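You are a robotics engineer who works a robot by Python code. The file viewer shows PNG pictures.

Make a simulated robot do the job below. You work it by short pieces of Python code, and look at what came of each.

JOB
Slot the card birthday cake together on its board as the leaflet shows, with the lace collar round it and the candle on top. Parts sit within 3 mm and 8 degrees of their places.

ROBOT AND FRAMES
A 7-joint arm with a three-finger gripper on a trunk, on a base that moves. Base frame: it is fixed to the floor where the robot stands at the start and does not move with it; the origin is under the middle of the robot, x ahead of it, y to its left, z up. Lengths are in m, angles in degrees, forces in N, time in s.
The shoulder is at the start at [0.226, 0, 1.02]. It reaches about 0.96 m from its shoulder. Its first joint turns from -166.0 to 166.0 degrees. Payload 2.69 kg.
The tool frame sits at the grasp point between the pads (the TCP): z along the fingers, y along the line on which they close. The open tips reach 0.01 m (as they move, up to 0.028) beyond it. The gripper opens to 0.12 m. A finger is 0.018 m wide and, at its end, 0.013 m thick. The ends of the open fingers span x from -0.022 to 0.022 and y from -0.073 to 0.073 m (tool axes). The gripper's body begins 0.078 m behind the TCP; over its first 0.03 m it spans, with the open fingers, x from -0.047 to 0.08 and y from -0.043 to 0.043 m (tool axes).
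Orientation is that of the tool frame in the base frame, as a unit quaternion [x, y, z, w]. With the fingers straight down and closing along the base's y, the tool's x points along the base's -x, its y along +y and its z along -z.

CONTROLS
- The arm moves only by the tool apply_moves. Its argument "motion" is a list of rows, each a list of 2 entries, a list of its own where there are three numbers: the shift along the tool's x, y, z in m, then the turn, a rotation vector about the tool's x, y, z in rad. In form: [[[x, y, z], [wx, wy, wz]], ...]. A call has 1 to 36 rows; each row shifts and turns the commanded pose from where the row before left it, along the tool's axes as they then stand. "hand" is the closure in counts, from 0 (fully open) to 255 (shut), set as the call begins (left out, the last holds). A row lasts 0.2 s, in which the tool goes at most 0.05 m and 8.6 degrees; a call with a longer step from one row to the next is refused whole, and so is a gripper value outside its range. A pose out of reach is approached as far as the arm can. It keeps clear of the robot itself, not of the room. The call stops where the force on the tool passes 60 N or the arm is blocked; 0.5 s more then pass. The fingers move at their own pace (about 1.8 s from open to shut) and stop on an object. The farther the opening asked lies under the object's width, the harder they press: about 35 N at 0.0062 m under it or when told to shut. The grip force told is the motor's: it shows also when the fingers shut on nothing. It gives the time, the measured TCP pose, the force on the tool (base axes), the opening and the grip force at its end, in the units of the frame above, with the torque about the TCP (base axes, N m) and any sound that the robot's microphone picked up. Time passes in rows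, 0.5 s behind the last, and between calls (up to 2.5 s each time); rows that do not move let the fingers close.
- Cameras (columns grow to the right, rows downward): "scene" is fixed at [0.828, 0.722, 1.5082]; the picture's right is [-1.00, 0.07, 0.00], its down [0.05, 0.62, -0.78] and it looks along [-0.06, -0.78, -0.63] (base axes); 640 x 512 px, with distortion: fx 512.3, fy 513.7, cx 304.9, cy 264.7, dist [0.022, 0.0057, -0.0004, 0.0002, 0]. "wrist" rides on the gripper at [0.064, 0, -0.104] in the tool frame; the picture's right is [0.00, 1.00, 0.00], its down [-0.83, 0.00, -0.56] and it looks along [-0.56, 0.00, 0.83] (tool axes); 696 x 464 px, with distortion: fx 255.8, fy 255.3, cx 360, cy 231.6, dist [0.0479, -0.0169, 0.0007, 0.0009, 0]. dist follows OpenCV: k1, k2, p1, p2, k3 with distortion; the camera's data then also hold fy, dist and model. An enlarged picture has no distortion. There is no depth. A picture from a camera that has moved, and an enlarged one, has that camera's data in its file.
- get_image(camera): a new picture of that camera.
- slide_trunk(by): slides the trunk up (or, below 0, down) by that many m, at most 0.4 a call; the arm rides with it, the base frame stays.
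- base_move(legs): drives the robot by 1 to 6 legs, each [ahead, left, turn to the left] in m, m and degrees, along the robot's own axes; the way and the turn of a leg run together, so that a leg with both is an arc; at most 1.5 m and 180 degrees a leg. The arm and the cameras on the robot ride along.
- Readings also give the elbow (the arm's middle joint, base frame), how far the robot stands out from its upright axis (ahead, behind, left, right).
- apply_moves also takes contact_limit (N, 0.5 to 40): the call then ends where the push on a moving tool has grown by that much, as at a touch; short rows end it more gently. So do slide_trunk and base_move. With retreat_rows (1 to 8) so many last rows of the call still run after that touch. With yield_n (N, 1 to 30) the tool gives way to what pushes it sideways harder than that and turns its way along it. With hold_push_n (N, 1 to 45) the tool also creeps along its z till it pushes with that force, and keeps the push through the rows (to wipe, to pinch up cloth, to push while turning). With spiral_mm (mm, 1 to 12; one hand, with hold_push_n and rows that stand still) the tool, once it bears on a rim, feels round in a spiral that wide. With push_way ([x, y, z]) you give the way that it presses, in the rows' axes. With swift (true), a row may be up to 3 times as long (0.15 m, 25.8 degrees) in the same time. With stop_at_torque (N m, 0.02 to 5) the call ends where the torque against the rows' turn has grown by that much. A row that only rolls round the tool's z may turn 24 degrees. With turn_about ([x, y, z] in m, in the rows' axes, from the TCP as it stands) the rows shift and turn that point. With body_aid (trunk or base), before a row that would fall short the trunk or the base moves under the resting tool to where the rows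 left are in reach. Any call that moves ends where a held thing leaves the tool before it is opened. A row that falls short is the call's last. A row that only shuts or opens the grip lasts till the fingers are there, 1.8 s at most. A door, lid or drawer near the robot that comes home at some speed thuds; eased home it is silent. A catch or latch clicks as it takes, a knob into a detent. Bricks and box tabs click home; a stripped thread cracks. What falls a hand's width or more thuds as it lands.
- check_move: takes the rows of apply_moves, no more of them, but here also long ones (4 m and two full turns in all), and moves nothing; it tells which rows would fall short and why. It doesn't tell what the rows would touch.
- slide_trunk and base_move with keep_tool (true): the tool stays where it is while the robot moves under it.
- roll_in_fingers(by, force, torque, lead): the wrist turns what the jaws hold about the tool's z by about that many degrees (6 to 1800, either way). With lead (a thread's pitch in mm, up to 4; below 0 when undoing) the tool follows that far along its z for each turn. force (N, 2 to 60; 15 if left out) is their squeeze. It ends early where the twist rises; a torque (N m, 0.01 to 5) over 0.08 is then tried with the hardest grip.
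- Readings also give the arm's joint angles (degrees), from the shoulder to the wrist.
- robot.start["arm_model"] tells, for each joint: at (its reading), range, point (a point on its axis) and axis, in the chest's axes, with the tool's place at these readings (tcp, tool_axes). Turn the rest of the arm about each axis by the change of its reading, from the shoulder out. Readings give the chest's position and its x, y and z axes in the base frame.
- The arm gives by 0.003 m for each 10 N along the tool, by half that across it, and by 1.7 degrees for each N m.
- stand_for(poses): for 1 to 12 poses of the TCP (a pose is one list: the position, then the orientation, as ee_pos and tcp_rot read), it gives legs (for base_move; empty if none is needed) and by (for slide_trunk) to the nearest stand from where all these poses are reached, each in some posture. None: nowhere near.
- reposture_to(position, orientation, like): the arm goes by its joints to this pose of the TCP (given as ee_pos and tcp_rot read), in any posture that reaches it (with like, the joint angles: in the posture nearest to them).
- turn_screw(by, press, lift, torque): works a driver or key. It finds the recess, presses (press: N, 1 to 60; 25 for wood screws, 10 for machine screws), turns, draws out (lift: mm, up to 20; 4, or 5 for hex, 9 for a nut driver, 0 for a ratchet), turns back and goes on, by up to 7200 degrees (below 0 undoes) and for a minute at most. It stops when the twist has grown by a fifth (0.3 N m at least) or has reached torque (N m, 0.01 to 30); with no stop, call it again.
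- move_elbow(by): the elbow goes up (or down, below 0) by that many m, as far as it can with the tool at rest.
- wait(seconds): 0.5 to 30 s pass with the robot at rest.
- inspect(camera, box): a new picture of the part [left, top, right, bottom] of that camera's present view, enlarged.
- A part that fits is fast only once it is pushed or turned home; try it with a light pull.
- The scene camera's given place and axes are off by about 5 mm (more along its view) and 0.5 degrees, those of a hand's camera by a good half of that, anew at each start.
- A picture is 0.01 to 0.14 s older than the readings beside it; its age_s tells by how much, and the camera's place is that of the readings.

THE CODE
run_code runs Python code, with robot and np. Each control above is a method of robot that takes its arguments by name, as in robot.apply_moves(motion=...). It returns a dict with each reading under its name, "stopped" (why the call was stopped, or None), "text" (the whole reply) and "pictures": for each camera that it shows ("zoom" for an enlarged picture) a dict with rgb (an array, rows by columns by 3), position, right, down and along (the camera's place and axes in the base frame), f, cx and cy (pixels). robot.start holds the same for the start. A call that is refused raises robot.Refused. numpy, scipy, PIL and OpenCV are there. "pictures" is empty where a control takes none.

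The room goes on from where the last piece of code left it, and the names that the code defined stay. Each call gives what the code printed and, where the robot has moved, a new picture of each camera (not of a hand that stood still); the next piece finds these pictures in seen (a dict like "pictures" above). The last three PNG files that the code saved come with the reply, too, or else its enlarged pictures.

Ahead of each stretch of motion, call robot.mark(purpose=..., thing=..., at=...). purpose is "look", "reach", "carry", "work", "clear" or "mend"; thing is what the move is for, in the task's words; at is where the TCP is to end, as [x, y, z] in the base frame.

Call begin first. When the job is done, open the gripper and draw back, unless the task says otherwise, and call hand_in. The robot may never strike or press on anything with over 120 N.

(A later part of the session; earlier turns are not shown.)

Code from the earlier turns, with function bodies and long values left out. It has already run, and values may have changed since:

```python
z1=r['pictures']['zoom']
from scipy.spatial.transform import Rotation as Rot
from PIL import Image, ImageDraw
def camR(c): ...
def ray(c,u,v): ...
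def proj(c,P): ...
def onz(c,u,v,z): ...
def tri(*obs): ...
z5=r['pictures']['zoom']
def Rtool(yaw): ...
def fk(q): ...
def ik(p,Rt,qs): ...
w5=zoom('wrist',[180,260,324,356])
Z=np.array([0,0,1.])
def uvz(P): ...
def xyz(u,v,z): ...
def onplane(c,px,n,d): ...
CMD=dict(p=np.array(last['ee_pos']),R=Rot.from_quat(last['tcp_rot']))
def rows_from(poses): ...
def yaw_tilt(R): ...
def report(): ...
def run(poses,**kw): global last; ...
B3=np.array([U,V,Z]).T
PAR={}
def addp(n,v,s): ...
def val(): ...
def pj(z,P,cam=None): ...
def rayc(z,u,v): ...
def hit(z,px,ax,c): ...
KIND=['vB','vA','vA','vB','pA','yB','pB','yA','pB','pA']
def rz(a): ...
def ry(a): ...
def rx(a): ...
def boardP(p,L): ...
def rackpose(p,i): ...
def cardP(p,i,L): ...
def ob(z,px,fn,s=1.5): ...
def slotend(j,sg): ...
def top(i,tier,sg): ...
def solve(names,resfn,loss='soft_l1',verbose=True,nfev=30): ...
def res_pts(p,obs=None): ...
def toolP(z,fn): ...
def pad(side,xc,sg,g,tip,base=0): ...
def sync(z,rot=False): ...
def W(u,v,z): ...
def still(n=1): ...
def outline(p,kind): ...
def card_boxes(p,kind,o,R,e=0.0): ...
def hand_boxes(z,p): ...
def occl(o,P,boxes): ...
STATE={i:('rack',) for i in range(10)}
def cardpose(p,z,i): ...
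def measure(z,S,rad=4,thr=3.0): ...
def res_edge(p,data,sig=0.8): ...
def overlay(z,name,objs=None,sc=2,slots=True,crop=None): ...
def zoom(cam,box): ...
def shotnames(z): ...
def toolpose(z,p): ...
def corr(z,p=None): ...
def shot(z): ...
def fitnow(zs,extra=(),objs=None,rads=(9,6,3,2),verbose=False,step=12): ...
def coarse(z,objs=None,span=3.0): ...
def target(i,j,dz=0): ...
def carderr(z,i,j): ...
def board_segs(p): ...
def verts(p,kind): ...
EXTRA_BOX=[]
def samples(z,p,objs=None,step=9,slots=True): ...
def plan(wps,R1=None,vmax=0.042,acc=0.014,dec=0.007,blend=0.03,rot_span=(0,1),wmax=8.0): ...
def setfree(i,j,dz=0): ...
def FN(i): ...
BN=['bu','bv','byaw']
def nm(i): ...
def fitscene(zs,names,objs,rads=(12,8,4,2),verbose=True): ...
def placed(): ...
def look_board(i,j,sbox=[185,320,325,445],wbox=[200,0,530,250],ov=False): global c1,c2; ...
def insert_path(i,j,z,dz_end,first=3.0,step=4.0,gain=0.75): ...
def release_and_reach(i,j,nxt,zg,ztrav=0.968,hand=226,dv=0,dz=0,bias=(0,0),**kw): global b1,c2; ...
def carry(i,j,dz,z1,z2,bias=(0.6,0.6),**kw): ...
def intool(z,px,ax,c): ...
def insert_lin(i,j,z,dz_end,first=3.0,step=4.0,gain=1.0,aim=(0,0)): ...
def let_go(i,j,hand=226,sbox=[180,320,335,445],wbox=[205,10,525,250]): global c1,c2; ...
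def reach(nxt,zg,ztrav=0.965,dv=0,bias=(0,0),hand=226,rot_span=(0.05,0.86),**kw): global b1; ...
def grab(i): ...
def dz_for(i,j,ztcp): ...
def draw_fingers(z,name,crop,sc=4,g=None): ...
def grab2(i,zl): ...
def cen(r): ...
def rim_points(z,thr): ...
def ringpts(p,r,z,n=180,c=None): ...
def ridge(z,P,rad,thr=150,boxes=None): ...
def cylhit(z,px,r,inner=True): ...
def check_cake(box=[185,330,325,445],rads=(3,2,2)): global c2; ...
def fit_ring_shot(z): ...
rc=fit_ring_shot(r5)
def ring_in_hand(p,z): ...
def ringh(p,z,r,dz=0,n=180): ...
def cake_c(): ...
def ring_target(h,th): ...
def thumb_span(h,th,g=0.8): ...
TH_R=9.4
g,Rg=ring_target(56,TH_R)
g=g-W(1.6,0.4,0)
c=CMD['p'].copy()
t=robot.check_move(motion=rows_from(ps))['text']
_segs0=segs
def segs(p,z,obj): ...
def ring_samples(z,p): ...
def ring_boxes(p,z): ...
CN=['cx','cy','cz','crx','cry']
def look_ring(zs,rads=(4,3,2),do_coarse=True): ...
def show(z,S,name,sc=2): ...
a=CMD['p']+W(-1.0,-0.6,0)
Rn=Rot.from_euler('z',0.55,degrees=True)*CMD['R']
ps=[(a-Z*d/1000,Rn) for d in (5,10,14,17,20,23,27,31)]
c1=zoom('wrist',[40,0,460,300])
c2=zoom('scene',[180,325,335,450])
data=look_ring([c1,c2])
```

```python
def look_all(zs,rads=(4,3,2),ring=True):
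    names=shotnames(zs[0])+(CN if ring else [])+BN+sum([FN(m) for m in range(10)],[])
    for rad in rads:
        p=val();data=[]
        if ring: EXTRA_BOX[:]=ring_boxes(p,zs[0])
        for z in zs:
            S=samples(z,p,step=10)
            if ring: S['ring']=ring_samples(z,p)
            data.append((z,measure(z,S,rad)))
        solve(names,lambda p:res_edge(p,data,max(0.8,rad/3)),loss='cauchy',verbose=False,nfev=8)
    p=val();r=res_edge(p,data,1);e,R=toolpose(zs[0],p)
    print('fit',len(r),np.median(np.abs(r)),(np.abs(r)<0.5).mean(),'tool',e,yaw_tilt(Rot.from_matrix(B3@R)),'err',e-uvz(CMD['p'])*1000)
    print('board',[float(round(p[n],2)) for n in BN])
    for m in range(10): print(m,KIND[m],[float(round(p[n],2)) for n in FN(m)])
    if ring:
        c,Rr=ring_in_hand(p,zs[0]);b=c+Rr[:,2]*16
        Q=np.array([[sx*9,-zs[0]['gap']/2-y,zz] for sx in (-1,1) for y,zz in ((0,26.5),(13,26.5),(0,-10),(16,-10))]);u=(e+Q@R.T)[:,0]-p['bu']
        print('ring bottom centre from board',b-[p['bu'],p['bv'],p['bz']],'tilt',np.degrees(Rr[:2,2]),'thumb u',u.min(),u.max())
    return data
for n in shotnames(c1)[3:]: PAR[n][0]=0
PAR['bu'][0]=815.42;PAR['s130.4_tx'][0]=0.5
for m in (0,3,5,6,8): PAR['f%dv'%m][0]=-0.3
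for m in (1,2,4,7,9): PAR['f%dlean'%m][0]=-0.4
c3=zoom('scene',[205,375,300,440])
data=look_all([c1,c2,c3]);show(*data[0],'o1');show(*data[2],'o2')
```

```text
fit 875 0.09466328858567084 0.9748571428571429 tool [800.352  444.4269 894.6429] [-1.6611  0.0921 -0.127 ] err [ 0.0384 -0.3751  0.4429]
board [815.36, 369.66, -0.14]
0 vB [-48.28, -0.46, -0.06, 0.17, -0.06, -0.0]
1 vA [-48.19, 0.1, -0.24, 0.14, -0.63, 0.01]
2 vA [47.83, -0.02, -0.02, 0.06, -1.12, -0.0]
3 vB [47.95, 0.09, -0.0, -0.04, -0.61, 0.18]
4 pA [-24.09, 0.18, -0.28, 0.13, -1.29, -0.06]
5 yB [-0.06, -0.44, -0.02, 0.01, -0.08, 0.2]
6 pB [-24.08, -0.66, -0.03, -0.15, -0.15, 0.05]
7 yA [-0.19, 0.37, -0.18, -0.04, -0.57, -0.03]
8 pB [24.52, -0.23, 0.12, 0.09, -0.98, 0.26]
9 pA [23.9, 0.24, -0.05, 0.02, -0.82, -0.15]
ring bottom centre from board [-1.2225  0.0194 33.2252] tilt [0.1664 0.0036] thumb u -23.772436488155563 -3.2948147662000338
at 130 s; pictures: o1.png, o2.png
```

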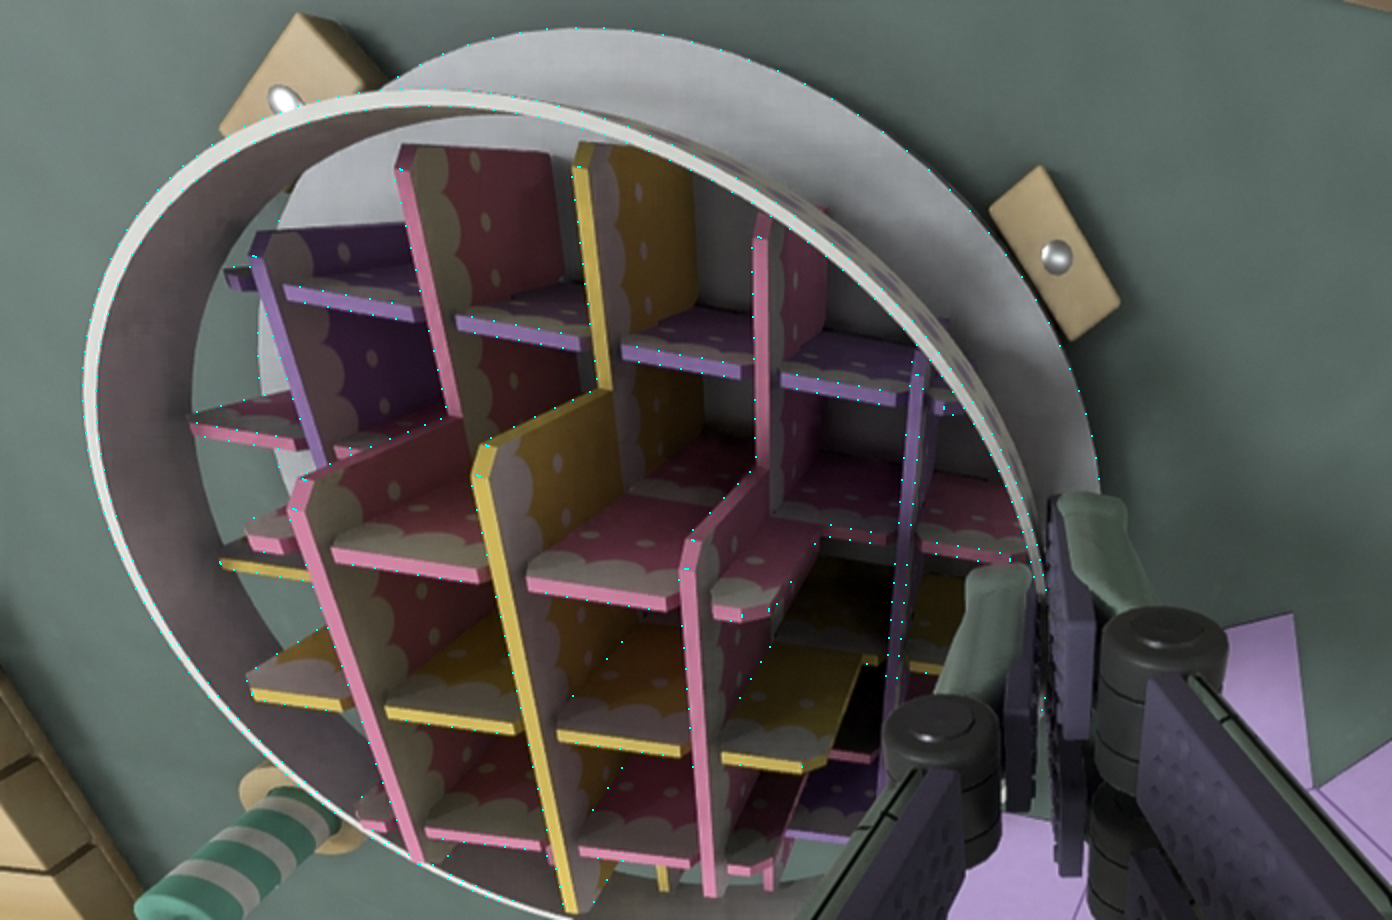

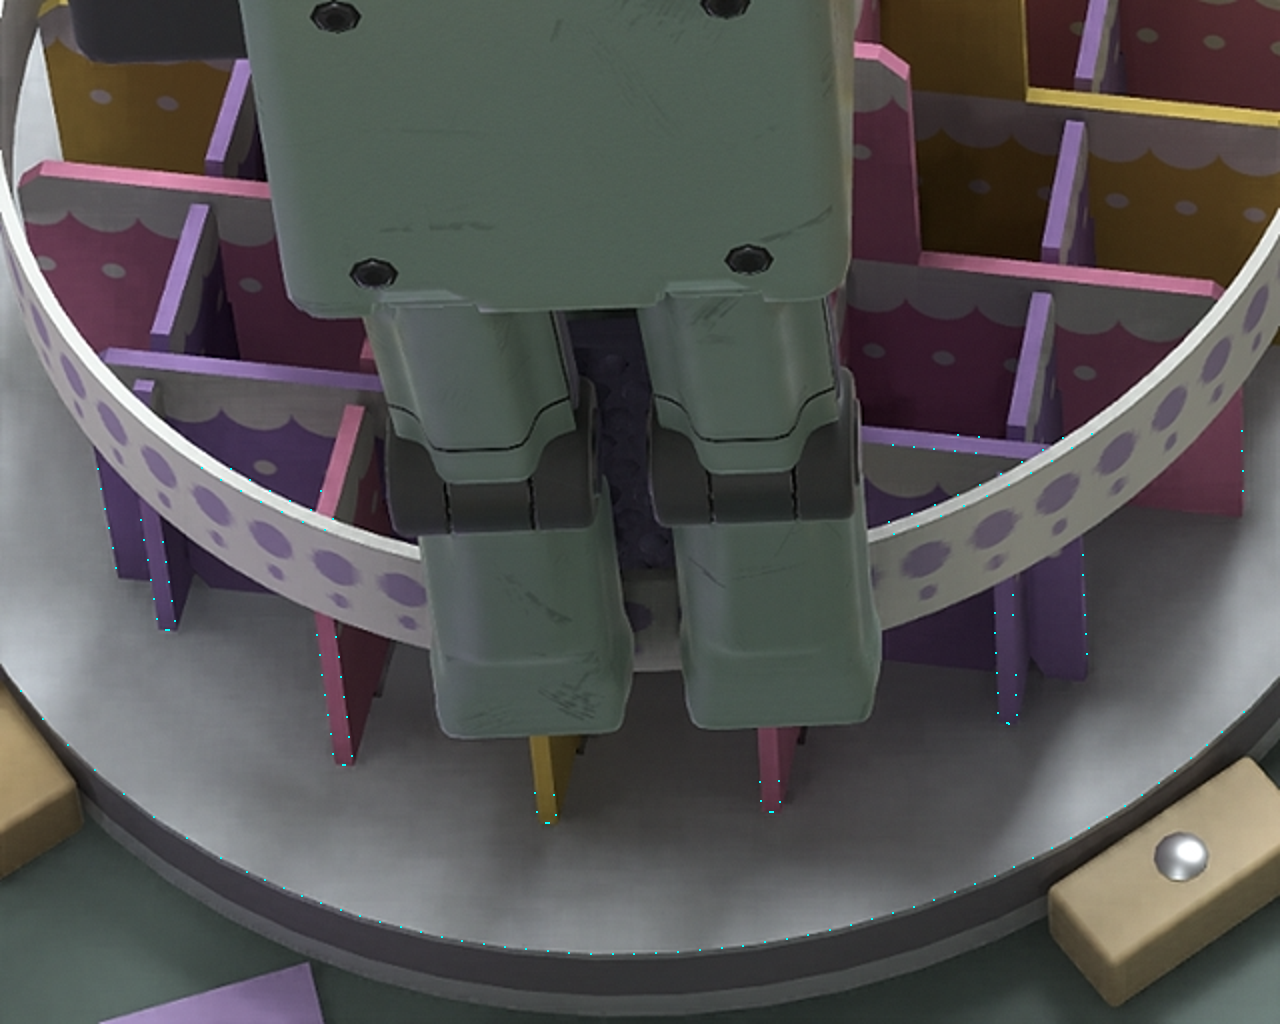

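```python
CMD['p']=np.r_[a[:2],0.8940];CMD['R']=Rn
a2_=CMD['p']+W(1.15,0.15,0)
ps=[(a2_-Z*d/1000,Rn) for d in (1,4,9,14,19,24,28,31,33.3)]
run(ps,contact_limit=5)
c1=zoom('wrist',[40,0,460,300]);c2=zoom('scene',[180,325,335,450]);c3=zoom('scene',[205,380,305,446])
EXTRA_BOX[:]=ring_boxes(val(),c1);coarse(c1);data=look_all([c1,c2,c3])
```

```text
t 132.7 stopped None | uvz [801.9414 444.8228 862.4   ] cmd [800.8648 443.9754 860.7   ] | ypr [-1.6   0.23 -0.11] | F(uvz) [-0.8 -0.7  2.1] M [0. 0. 0.] gap 0.0016 grip 30.9
    joint angles: [-83.3, 95.4, 84.0, 91.6, -95.8, -96.0, -7.4]
    joints allow a turn about the tool's z of: [180.0, -160.0]
fit 587 0.09626228595457584 0.9301533219761499 tool [801.4262 444.105  861.8725] [-1.6273  0.1691 -0.0847] err [0.5614 0.1296 1.1725]
board [815.3, 369.63, -0.14]
0 vB [-47.88, -0.14, -0.0, 0.08, -0.44, 0.19]
1 vA [-48.19, -0.02, 0.09, 0.17, -0.55, -0.03]
2 vA [48.0, 0.0, -0.0, -0.0, -0.0, -0.0]
3 vB [48.01, -0.0, 0.0, -0.03, -0.41, 0.0]
4 pA [-24.07, 0.31, 0.12, 0.19, -1.25, 0.03]
5 yB [-0.03, -0.46, -0.0, -0.0, 0.1, 0.06]
6 pB [-24.12, -0.49, 0.01, -0.09, -0.01, 0.06]
7 yA [-0.02, 0.22, 0.03, -0.11, -0.5, -0.05]
8 pB [24.75, -0.3, 0.0, -0.02, -0.8, 0.07]
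9 pA [24.0, 0.0, 0.0, 0.0, 0.0, 0.0]
ring bottom centre from board [-0.0351 -0.4007  0.1753] tilt [ 0.1975 -0.179 ] thumb u -22.67819784703704 -2.1397517744662764
at 133 s; pictures: scene, wrist, 260_zoom.png, 261_zoom.png, 262_zoom.png
```

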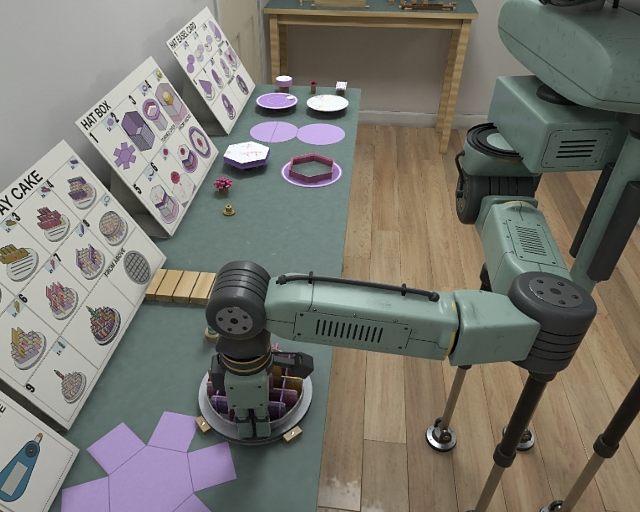

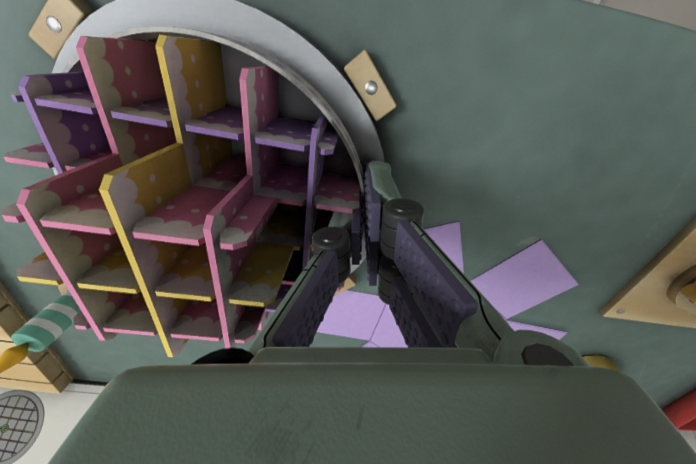

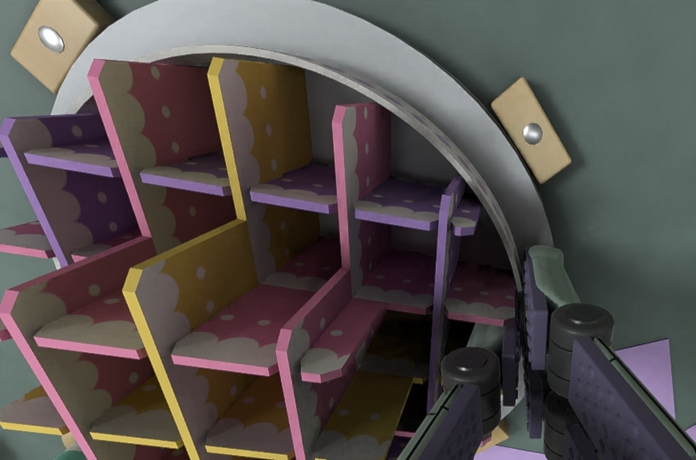

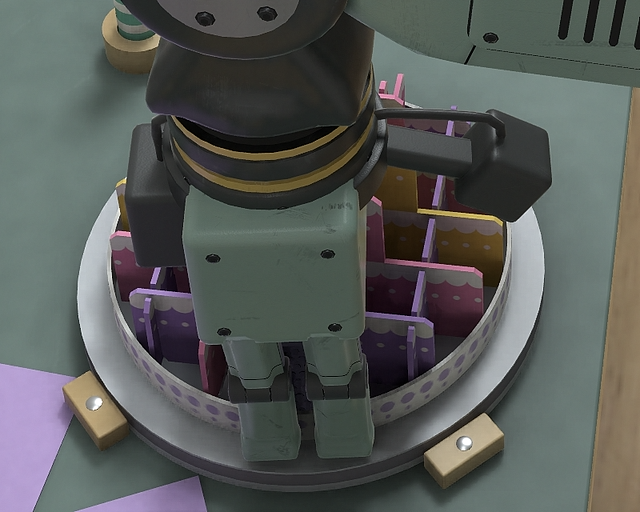

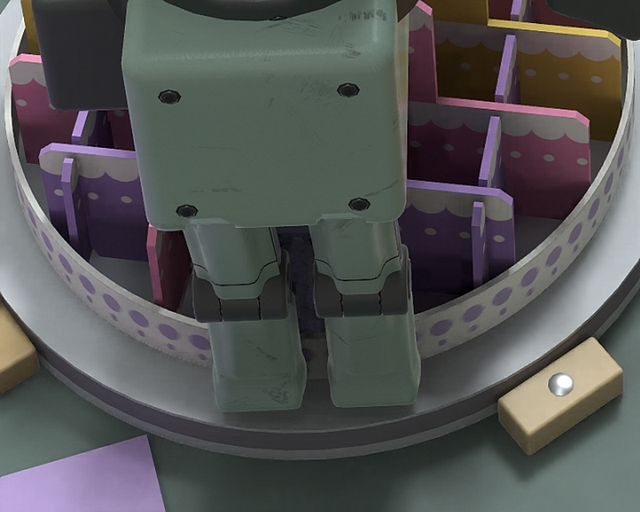

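```python
g=CMD['p']+W(-0.3,0,46)
robot.mark(purpose='clear',thing='lace collar',at=list(g))
run(still(1),hand=236)
a3_=CMD['p']+W(-0.3,0,0)
run([(a3_+Z*d/1000,CMD['R']) for d in (2,6,12,19,26,33,40,46)])
EXTRA_BOX[:]=ring_boxes(val(),c1);RINGBOX=list(EXTRA_BOX)
def tri2(*obs):
    A=np.zeros((3,3));b=np.zeros(3);rs=[rayc(z,*px) for z,px in obs]
    for o,d in rs: M=np.eye(3)-np.outer(d,d);A+=M;b+=M@o
    q=np.linalg.solve(A,b);return q,[float(np.round(np.linalg.norm(np.cross(q-o,d)),2)) for o,d in rs]
tip,err=tri2((z5,(268,77)),(w5,(557,296)),(z1,(423,429)));print(tip,err)
for n,px in dict(topc=(284.5,166),topL=(237,170),topR=(332,163),cupL=(224,315),cupR=(390,308),cupC=(307,311)).items(): print(n,hit(z5,px,1,tip[1]))
c1=zoom('wrist',[40,0,460,330]);c2=zoom('scene',[180,325,335,450])
```

```text
t 133.2 stopped None | uvz [801.863  444.7051 862.4   ] cmd [800.8648 443.9754 860.7   ] | ypr [-1.72  0.23 -0.11] | F(uvz) [ 0.5 -0.1 -0.1] M [-0.01 -0.02  0.  ] gap 0.0079 grip 0.0
    mean force: [0.0, -0.31, 0.39]
    joint angles: [-83.3, 95.4, 84.0, 91.7, -95.7, -96.0, -7.5]
    joints allow a turn about the tool's z of: [180.0, -160.0]
t 135.1 stopped None | uvz [800.4317 444.2138 906.4   ] cmd [800.5648 443.9754 906.7   ] | ypr [-1.72  0.23 -0.11] | F(uvz) [ 1.  -1.   0.3] M [-0.02  0.01 -0.01] gap 0.0079 grip 0.1
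    joint angles: [-82.7, 98.9, 80.9, 89.6, -99.1, -99.2, -6.8]
    joints allow a turn about the tool's z of: [180.0, -160.0]
[914.6649 254.5445 896.0477] [0.1, 0.03, 0.11]
topc [914.3705 254.5445 872.8704]
topL [923.9108 254.5445 870.672 ]
topR [904.9094 254.5445 874.7899]
cupL [931.6372 254.5445 830.0831]
cupR [897.6808 254.5445 836.3447]
cupC [914.5757 254.5445 833.3683]
at 135 s; pictures: scene, wrist, 266_zoom.png, 267_zoom.png
```

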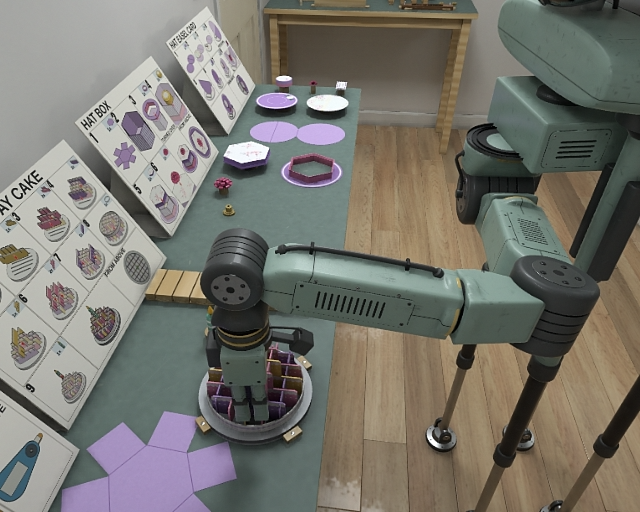

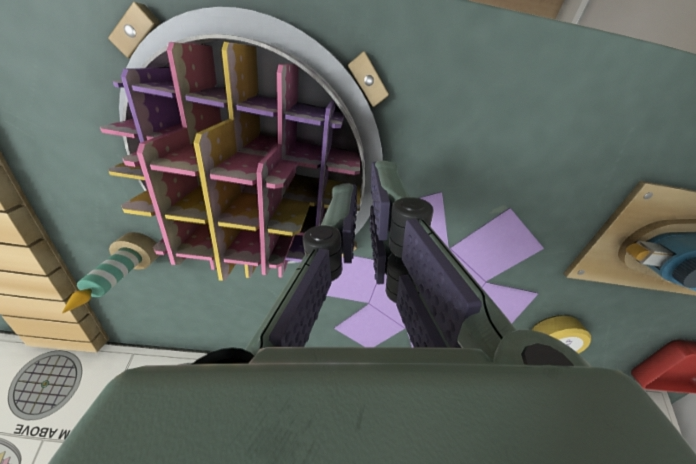

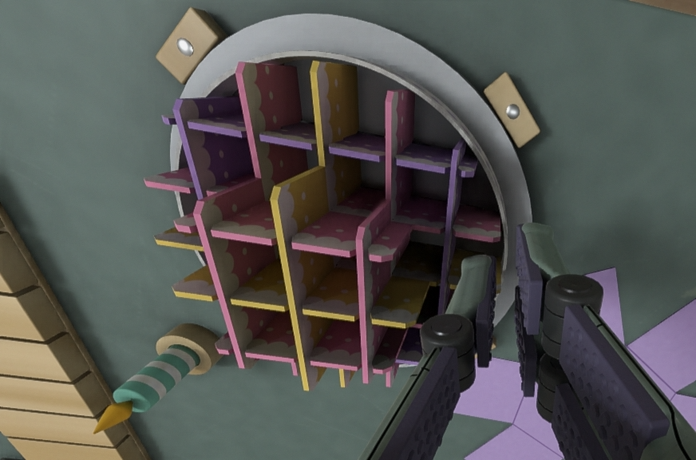

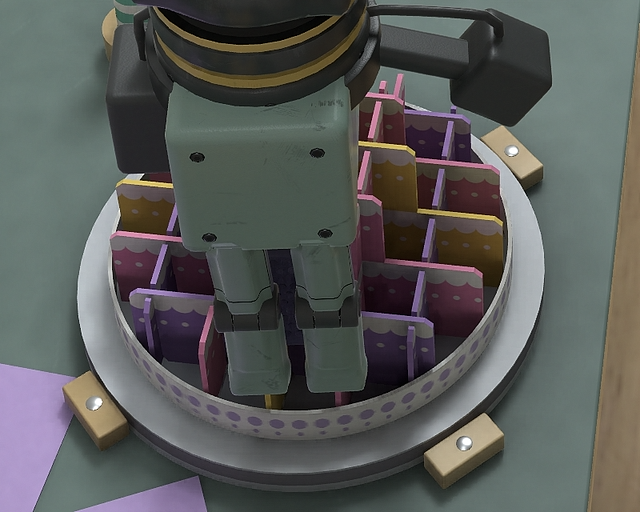

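```python
CAND=np.array([914.5,254.5])
c=CMD['p'].copy();g=W(CAND[0]-0.3,CAND[1]-0.3,876)
robot.mark(purpose='reach',thing='candle',at=list(g))
a=c+W(4,8,0);a[2]=0.962
RK=Rtool(-1.7)
ps=plan([a,[g[0],g[1],0.958],g],RK,blend=0.025)
t=robot.check_move(motion=rows_from(ps))['text'];print(len(ps),t);assert 'every row is in reach' in t
run(ps,hand=190)
k1=zoom('wrist',[290,130,440,230]);k2=zoom('scene',[175,280,265,352]);k3=zoom('wrist',[300,0,696,264])
check_cake()
```

```text
14 every row is in reach
t 138.3 stopped None | uvz [914.626  253.8648 875.5   ] cmd [914.2 254.2 876. ] | ypr [-1.72  0.23 -0.11] | F(uvz) [-0.   0.2  0.6] M [ 0.   -0.01  0.01] gap 0.031 grip 0.1
    joint angles: [-62.3, 100.1, 85.5, 96.3, -100.7, -93.5, -33.1]
    joints allow a turn about the tool's z of: [200.0, -140.0]
fit n=701 med=0.06 frac<0.5px=0.97
board [815.33, 369.66, -0.14]
0 vB [-48.03, -0.39, -0.0, 0.05, -0.31, -0.06]
1 vA [-48.11, 0.11, -0.05, 0.16, -0.71, -0.02]
2 vA [47.95, -0.01, -0.0, 0.19, -1.07, 0.01]
3 vB [47.93, 0.06, -0.01, -0.02, -0.35, 0.12]
4 pA [-24.06, 0.17, -0.06, 0.17, -1.32, -0.04]
5 yB [-0.12, -0.49, 0.0, 0.01, 0.03, 0.06]
6 pB [-24.27, -0.64, 0.0, -0.09, 0.01, -0.05]
7 yA [-0.15, 0.27, -0.08, 0.0, -0.59, -0.09]
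8 pB [24.5, -0.47, 0.02, -0.04, -0.78, -0.07]
9 pA [23.89, 0.21, -0.06, 0.04, -0.7, -0.09]
at 138 s; pictures: scene, wrist, 272_zoom.png, 273_zoom.png, 274_zoom.png
```

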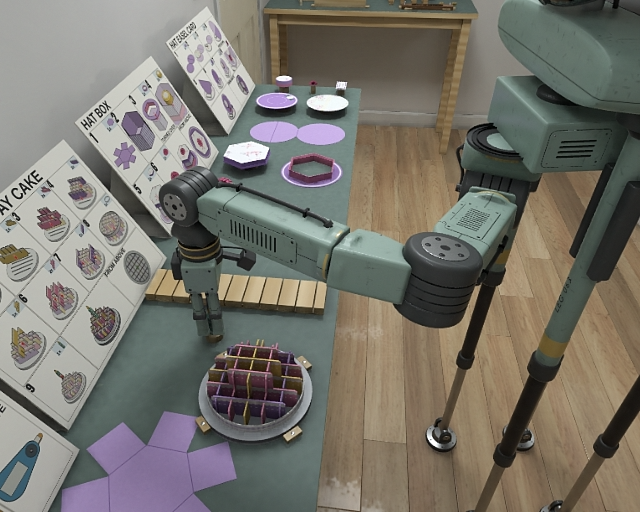

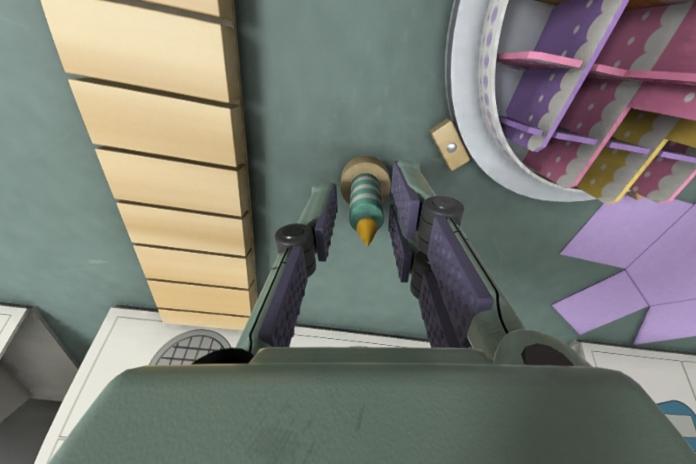

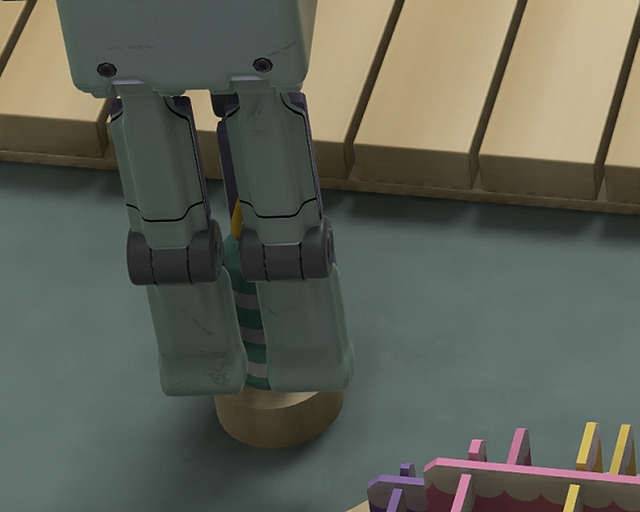

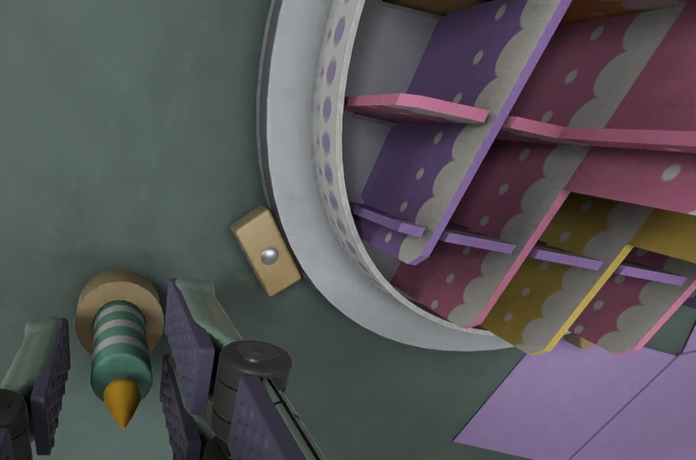

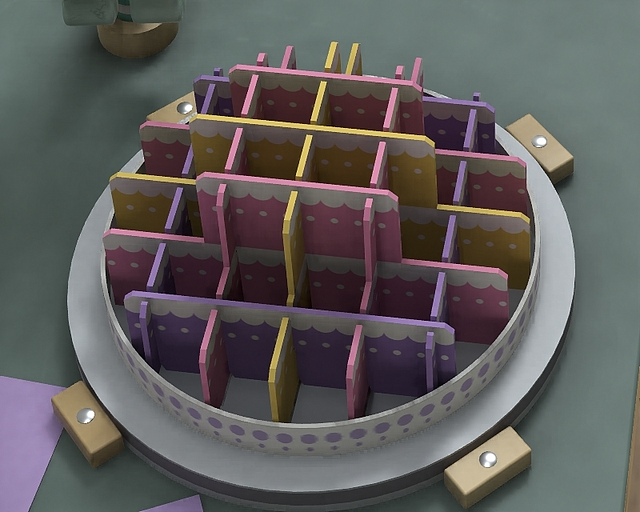

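```python
coarse(k3);fitnow([k3],rads=(4,3,2));e,R=toolpose(k3,val())
ct=R.T@(np.r_[CAND,860]-e);print('candle in tool',ct,R.T@(hit(k3,(122.5,430),2,896)-e))
assert np.abs(ct[:2]).max()<1.8
run(still(1),hand=226)
k1=zoom('wrist',[290,145,440,255]);k3=zoom('wrist',[300,0,696,264]);coarse(k3);fitnow([k3],rads=(4,3,2));ZG=toolpose(k3,val())[0][2]
```

```text
fit n=207 med=0.17 frac<0.5px=0.92 tool [915.2333 253.2001 876.2997] [-1.7317  0.1274 -0.0594] err vs cmd [ 1.0333 -0.9999  0.2997]
candle in tool [ 0.4701  1.4221 16.2992] [  0.143    1.1811 -19.7014]
t 139.2 stopped None | uvz [914.7241 253.8845 875.3   ] cmd [914.2 254.2 876. ] | ypr [-1.72  0.23 -0.11] | F(uvz) [-0.2 -0.1  0. ] M [ 0.01  0.01 -0.04] gap 0.017 grip 15.5
    mean force: [-0.21, 0.24, 0.25]
    joint angles: [-62.3, 100.0, 85.5, 96.3, -100.7, -93.5, -33.1]
    joints allow a turn about the tool's z of: [200.0, -140.0]
fit n=204 med=0.16 frac<0.5px=0.93 tool [915.2909 253.2171 876.1828] [-1.7431  0.1059 -0.0656] err vs cmd [ 1.0909 -0.9829  0.1828]
at 139 s; pictures: scene, wrist, 277_zoom.png, 278_zoom.png
```

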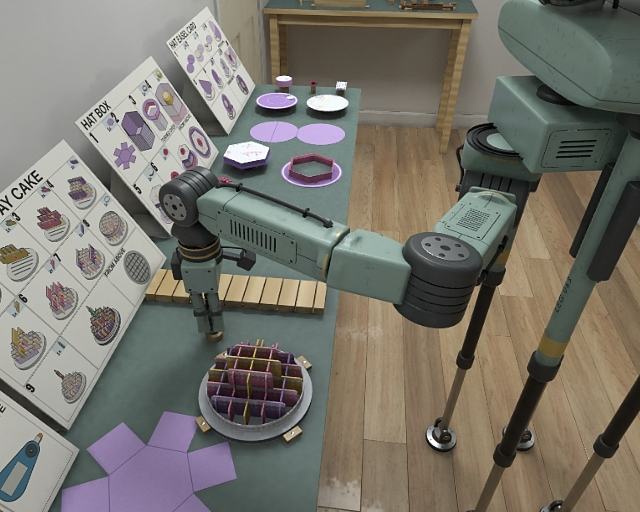

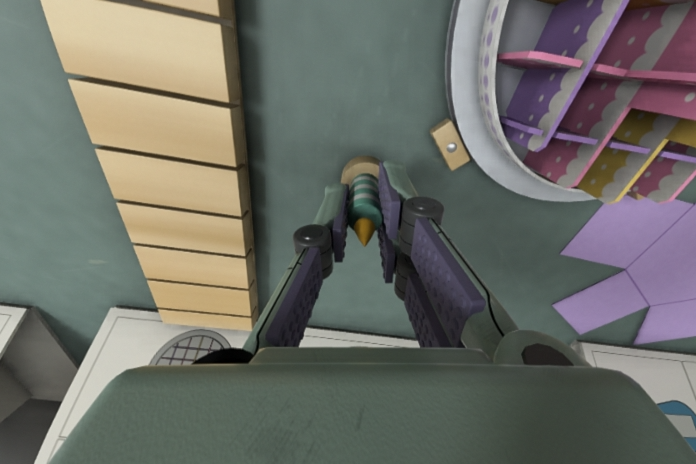

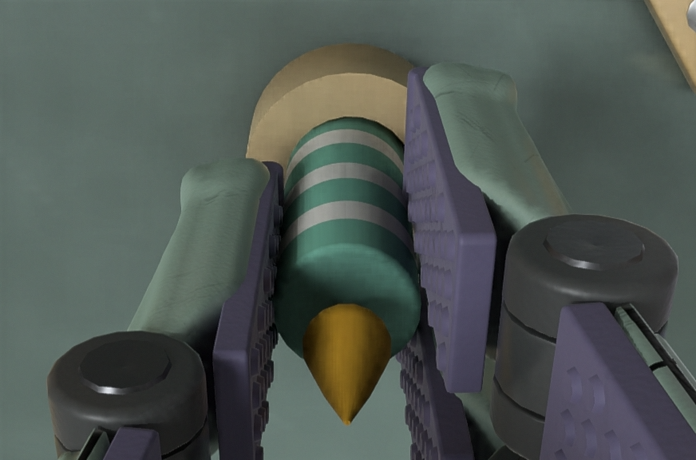

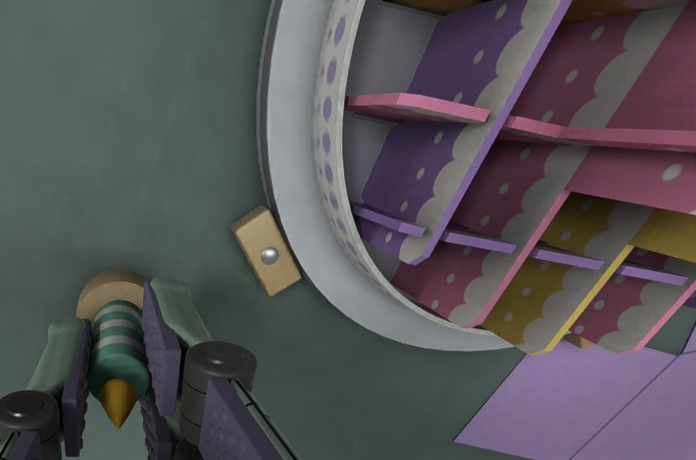

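```python
p=val()
robot.mark(purpose='carry',thing='candle',at=list(W(p['bu'],p['bv'],952)))
c=CMD['p'].copy()
run(plan([[c[0],c[1],0.975]],acc=0.007,dec=0.01,vmax=0.03))
k1=zoom('wrist',[315,150,415,217]);e,R=toolpose(k1,val())
o,Rs=corr(k2);q=(e+[0,0,-42]-o)@Rs;ux,vy=512.3*q[0]/q[2]+304.9,513.7*q[1]/q[2]+264.7
k2=zoom('scene',[ux-30,vy-24,ux+30,vy+24])
```

```text
t 141.0 stopped None | uvz [915.1162 253.9632 978.1   ] cmd [914.2 254.2 975. ] | ypr [-1.72  0.23 -0.11] | F(uvz) [-0.3  0.3  0.5] M [-0.02  0.01 -0.01] gap 0.017 grip 15.5
    joint angles: [-61.0, 106.7, 77.9, 90.1, -107.3, -101.6, -31.1]
    joints allow a turn about the tool's z of: [200.0, -140.0]
at 141 s; pictures: scene, wrist, 281_zoom.png, 282_zoom.png
```

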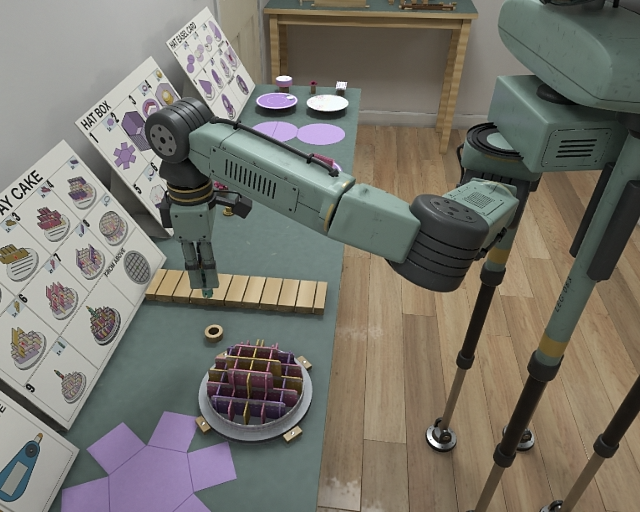

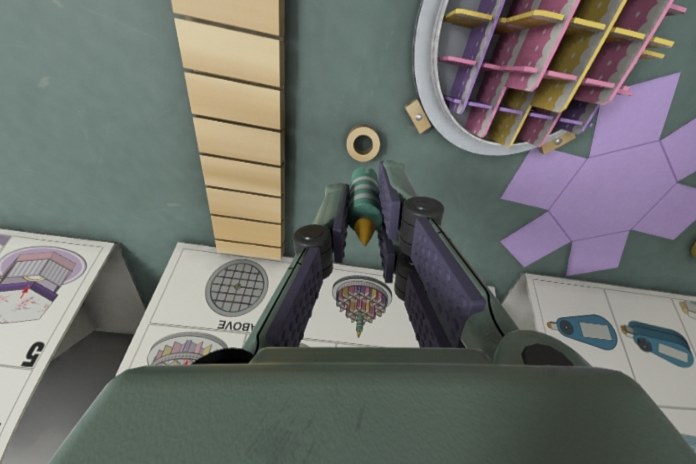

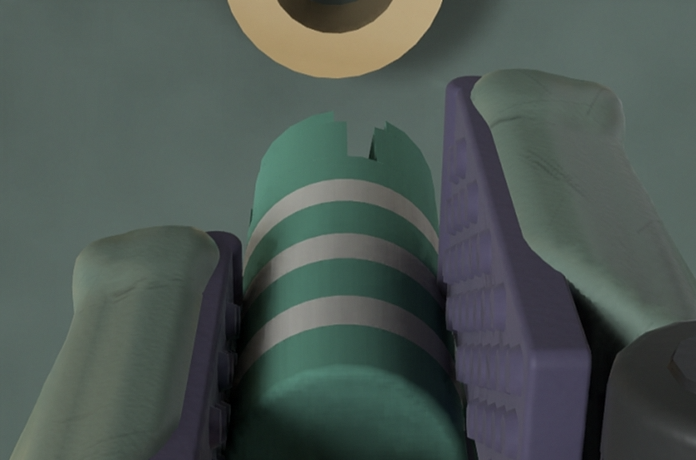

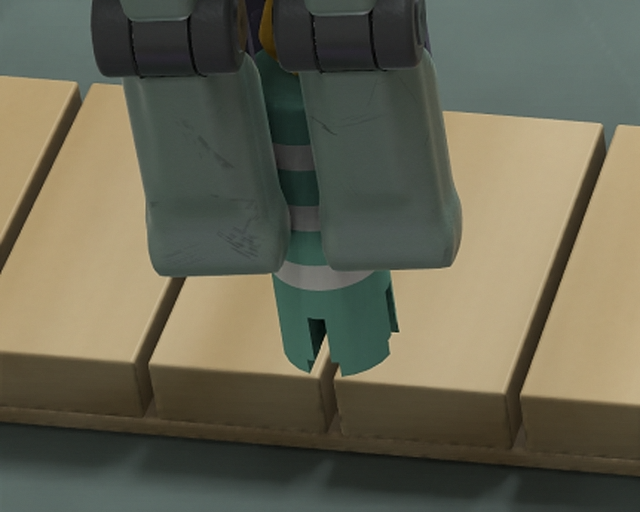

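```python
KA,KB=k1,k2
k3=zoom('wrist',[390,0,696,204]);PAR[shot(k3)+'_tz'][2]=1.5;coarse(k3);fitnow([k3],rads=(4,3,2))
for n,v,s in (('kx',0,1.5),('ky',0.5,1.5),('kz',57.2,0.5),('kr',9.5,0.3),('ka',10,10),('kw',2.8,0.5),('kw2',5.5,1),('kd',12,3),('kd2',2,2)): addp(n,v,s)
def kpt(q,sg,w,d):
    def f(p):
        y=sg*p[w]/2;x=np.sqrt(p['kr']**2-y*y);v=rz(p['ka']+90*q)@np.array([x,y,0]);return [p['kx']+v[0],p['ky']+v[1],p['kz']-(p[d] if d else 0)]
    return f
KO=[(z,np.array(px,float),toolP(z,fn),1.0) for z,px,fn in [(KA,(348,155),kpt(0,-1,'kw','kd')),(KA,(376,160),kpt(0,1,'kw','kd')),(KA,(346.5,122),kpt(0,-1,'kw','kd2')),(KA,(374,127),kpt(0,1,'kw','kd2')),(KA,(332,111),kpt(0,-1,'kw2',None)),(KA,(386,121),kpt(0,1,'kw2',None)),
 (KB,(307.5,318),kpt(1,1,'kw','kd')),(KB,(325.5,319),kpt(1,-1,'kw','kd')),(KB,(309,373),kpt(1,1,'kw2',None)),(KB,(343,376),kpt(1,-1,'kw2',None)),(KB,(389,353),kpt(0,1,'kw2',None)),(KB,(399,331),kpt(0,-1,'kw2',None)),(KB,(385,292),kpt(0,1,'kw','kd'))]]
KN=['kx','ky','kz','kr','ka','kw','kw2','kd','kd2']
solve(KN,lambda p:res_pts(p,KO));print(res_pts(val(),KO).reshape(-1,2).round(1).tolist())
def crossing():
    p=val();z={'state':STATE};oa,Ra=cardpose(p,z,7);ob_,Rb_=cardpose(p,z,5);a=oa+Ra@[0,0,72];b=ob_+Rb_@[0,0,72]
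    return np.array([a[0],b[1],p['bz']+p['H2']]),p['byaw']+(p['f7yaw']+p['f5yaw'])/2
def candle_target(h):
    p=val();c,yw=crossing();Rt=Rtool(-11.35+yw+p['ka']);R=B3.T@Rt.as_matrix()
    return B3@(c+[0,0,h]-R@np.array([p['kx'],p['ky'],p['kz']]))/1000,Rt
g,Rg=candle_target(5);print(uvz(g)*1000,yaw_tilt(Rg),crossing())
assert abs(yaw_tilt(Rg)[0]+1.7)<4
g=g-W(1.0,0.2,0);c=CMD['p'].copy()
run(plan([[g[0],g[1],0.985],g],Rg,blend=0.02,dec=0.005,acc=0.01))
def look_candle():
    global c1,c2,c3
    c1=zoom('wrist',[230,10,500,250]);coarse(c1);fitnow([c1],rads=(4,3,2));p=val();e,R=toolpose(c1,p);c,yw=crossing()
    d=e+R@np.array([p['kx'],p['ky'],p['kz']])-c;sl=R@rz(p['ka'])@[1,0,0]
    print('candle foot from crossing',d,'slot yaw off',np.degrees(np.arctan2(-sl[1],-sl[0]))-yw)
    c3=zoom('wrist',[315,135,415,202]);c2=zoom('scene',[220,335,285,387]);return d
d=look_candle()
```

```text
fit n=377 med=0.13 frac<0.5px=0.93 tool [914.5619 253.6947 977.1567] [-1.7651  0.1625 -0.0938] err vs cmd [ 0.3619 -0.5053  2.1567]
kx 0.18±0.07; ky 0.89±0.09; kz 56.54±0.13; kr 8.95±0.08; ka 10.24±0.60; kw 2.65±0.09; kw2 5.35±0.11; kd 11.87±0.14; kd2 3.28±0.24
[[-0.2, 0.2], [0.6, 0.2], [-0.1, 0.0], [-0.1, -0.1], [-0.5, -0.2], [0.1, -0.6], [0.1, 0.2], [-1.3, 0.7], [0.4, -0.3], [-0.3, -0.3], [0.5, 0.7], [-0.2, -0.1], [-0.2, -0.3]]
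[814.7797 368.8888 968.1864] [-1.2467  0.     -0.    ] (array([814.4408, 369.7363, 906.6427]), np.float64(-0.13208903965132682))
t 143.5 stopped None | uvz [814.7621 368.2484 968.9   ] cmd [813.7797 368.6888 968.1864] | ypr [-1.15  0.11  0.  ] | F(uvz) [ 0.4 -0.1 -0.1] M [-0.    0.01  0.02] gap 0.017 grip 15.5
    joint angles: [-80.1, 103.8, 75.0, 95.6, -105.8, -103.1, -18.1]
    joints allow a turn about the tool's z of: [190.0, -100.0]
fit n=416 med=0.14 frac<0.5px=0.94 tool [814.97   368.2434 969.1782] [-1.2242  0.0136 -0.1016] err vs cmd [ 1.1904 -0.4454  0.9918]
candle foot from crossing [ 0.1966 -0.7464  5.9903] slot yaw off 0.02247305628320885
at 143 s; pictures: scene, wrist, 286_zoom.png, 287_zoom.png, 288_zoom.png
```

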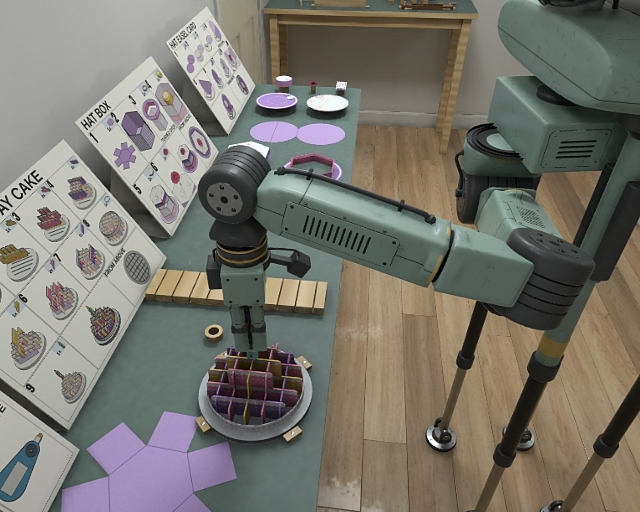

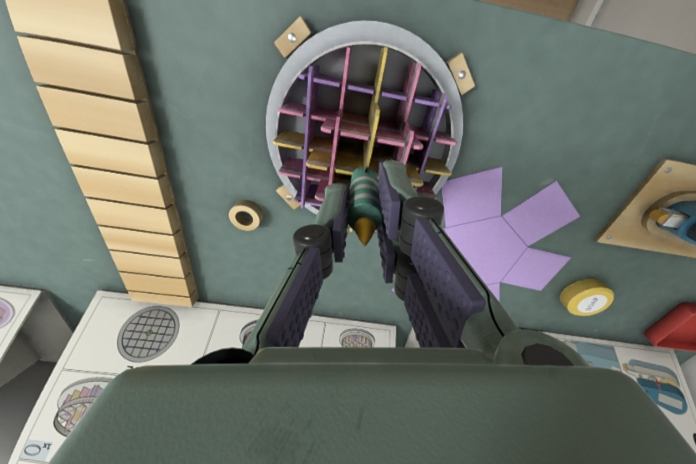

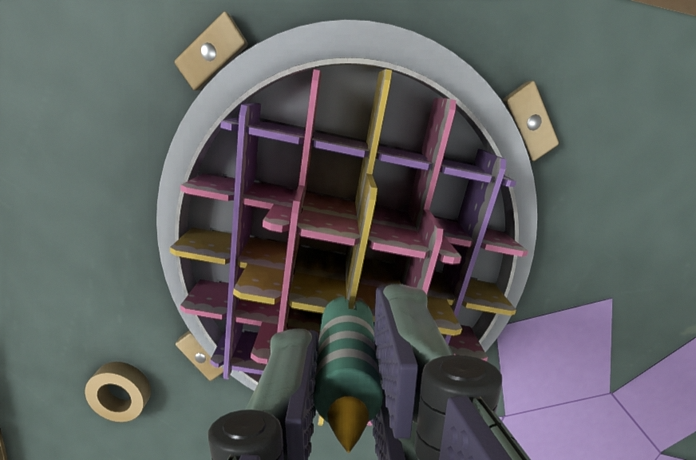

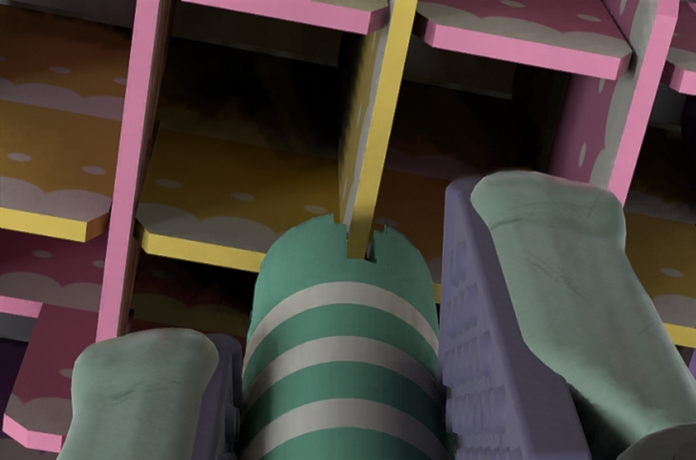

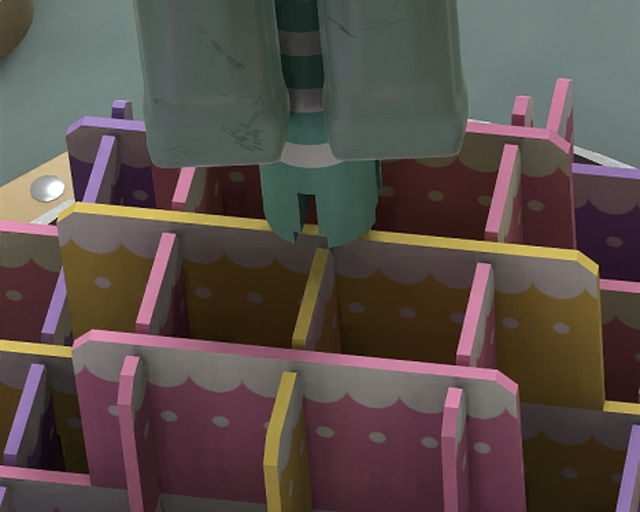

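```python
robot.mark(purpose='work',thing='candle',at=list(candle_target(-12)[0]))
a=CMD['p']+W(-0.1,0.5,0)
run([(a-Z*k/1000,CMD['R']) for k in (2.5,5,7.3)],contact_limit=4)
d=look_candle()
```

```text
t 144.4 stopped None | uvz [814.7618 368.7583 962.3   ] cmd [813.6797 369.1888 960.8864] | ypr [-1.15  0.11  0.  ] | F(uvz) [ 0.  -0.2 -0.4] M [-0.01  0.04  0.  ] gap 0.017 grip 15.1
    joint angles: [-80.3, 103.1, 75.5, 96.2, -105.2, -102.6, -18.3]
    joints allow a turn about the tool's z of: [190.0, -110.0]
fit n=442 med=0.14 frac<0.5px=0.93 tool [814.9449 368.4095 961.3102] [-1.2543 -0.0018 -0.1068] err vs cmd [ 1.2652 -0.7793  0.4238]
candle foot from crossing [ 0.1878 -0.5822 -1.8778] slot yaw off -0.007567445408817097
at 144 s; pictures: scene, wrist, 291_zoom.png, 292_zoom.png, 293_zoom.png
```

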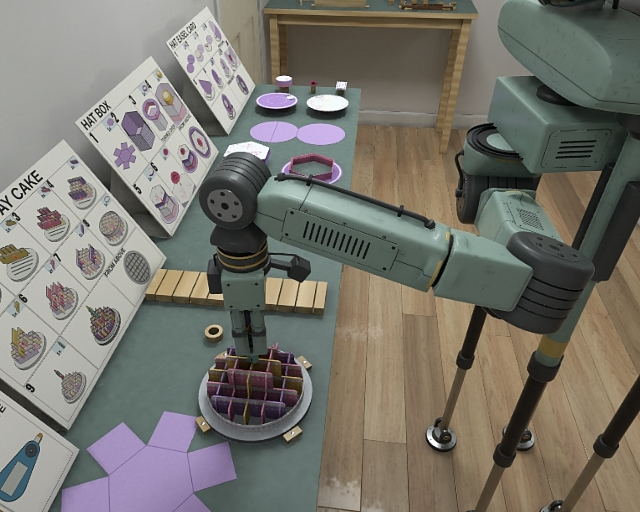

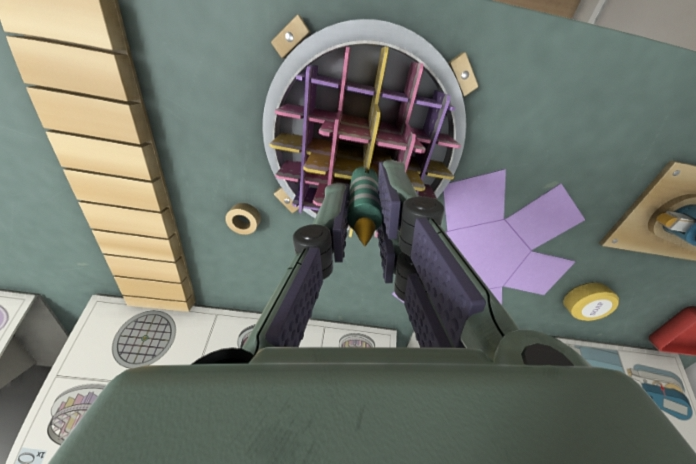

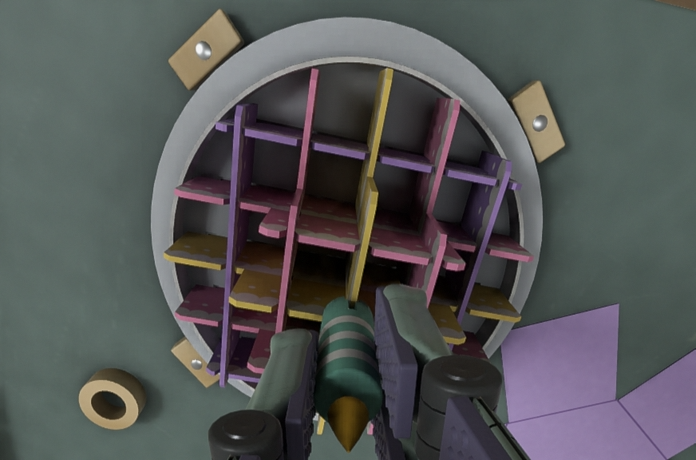

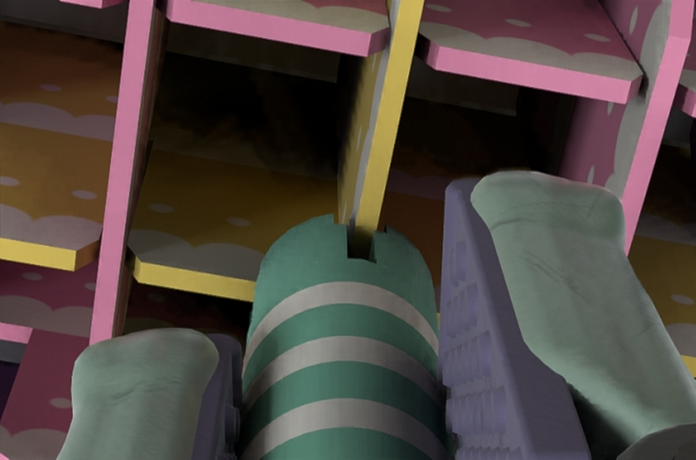

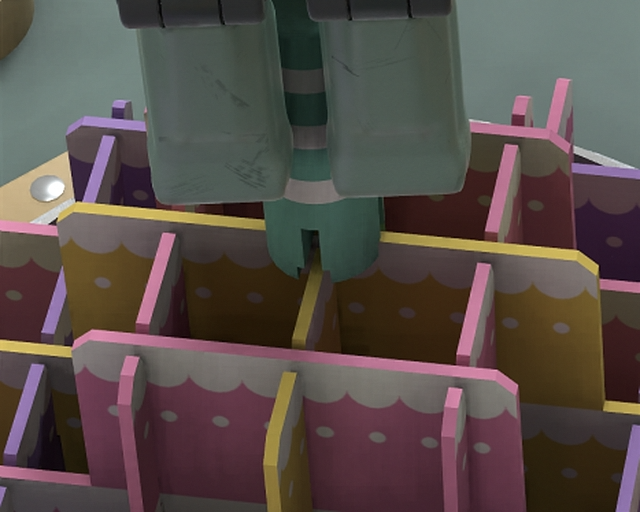

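```python
a=CMD['p']+W(-0.15,0.6,0)
run([(a-Z*k/1000,CMD['R']) for k in (0.3,1.0,2.5,5,8,10,11.5)],contact_limit=5)
d=look_candle()
```

```text
t 146.1 stopped None | uvz [813.5648 369.64   953.1   ] cmd [813.5297 369.7888 949.3864] | ypr [-1.15  0.   -0.  ] | F(uvz) [0.6 0.2 4.7] M [-0.01 -0.   -0.01] gap 0.017 grip 15.9
    joint angles: [-80.7, 102.7, 76.6, 97.0, -104.6, -101.4, -18.2]
    joints allow a turn about the tool's z of: [190.0, -120.0]
fit n=442 med=0.18 frac<0.5px=0.83 tool [814.0061 369.7086 951.5337] [-1.2246 -0.0909 -0.0123] err vs cmd [ 0.4764 -0.0801  2.1473]
candle foot from crossing [ -0.6836   0.8255 -11.6531] slot yaw off 0.022109251506898006
at 146 s; pictures: scene, wrist, 296_zoom.png, 297_zoom.png, 298_zoom.png
```

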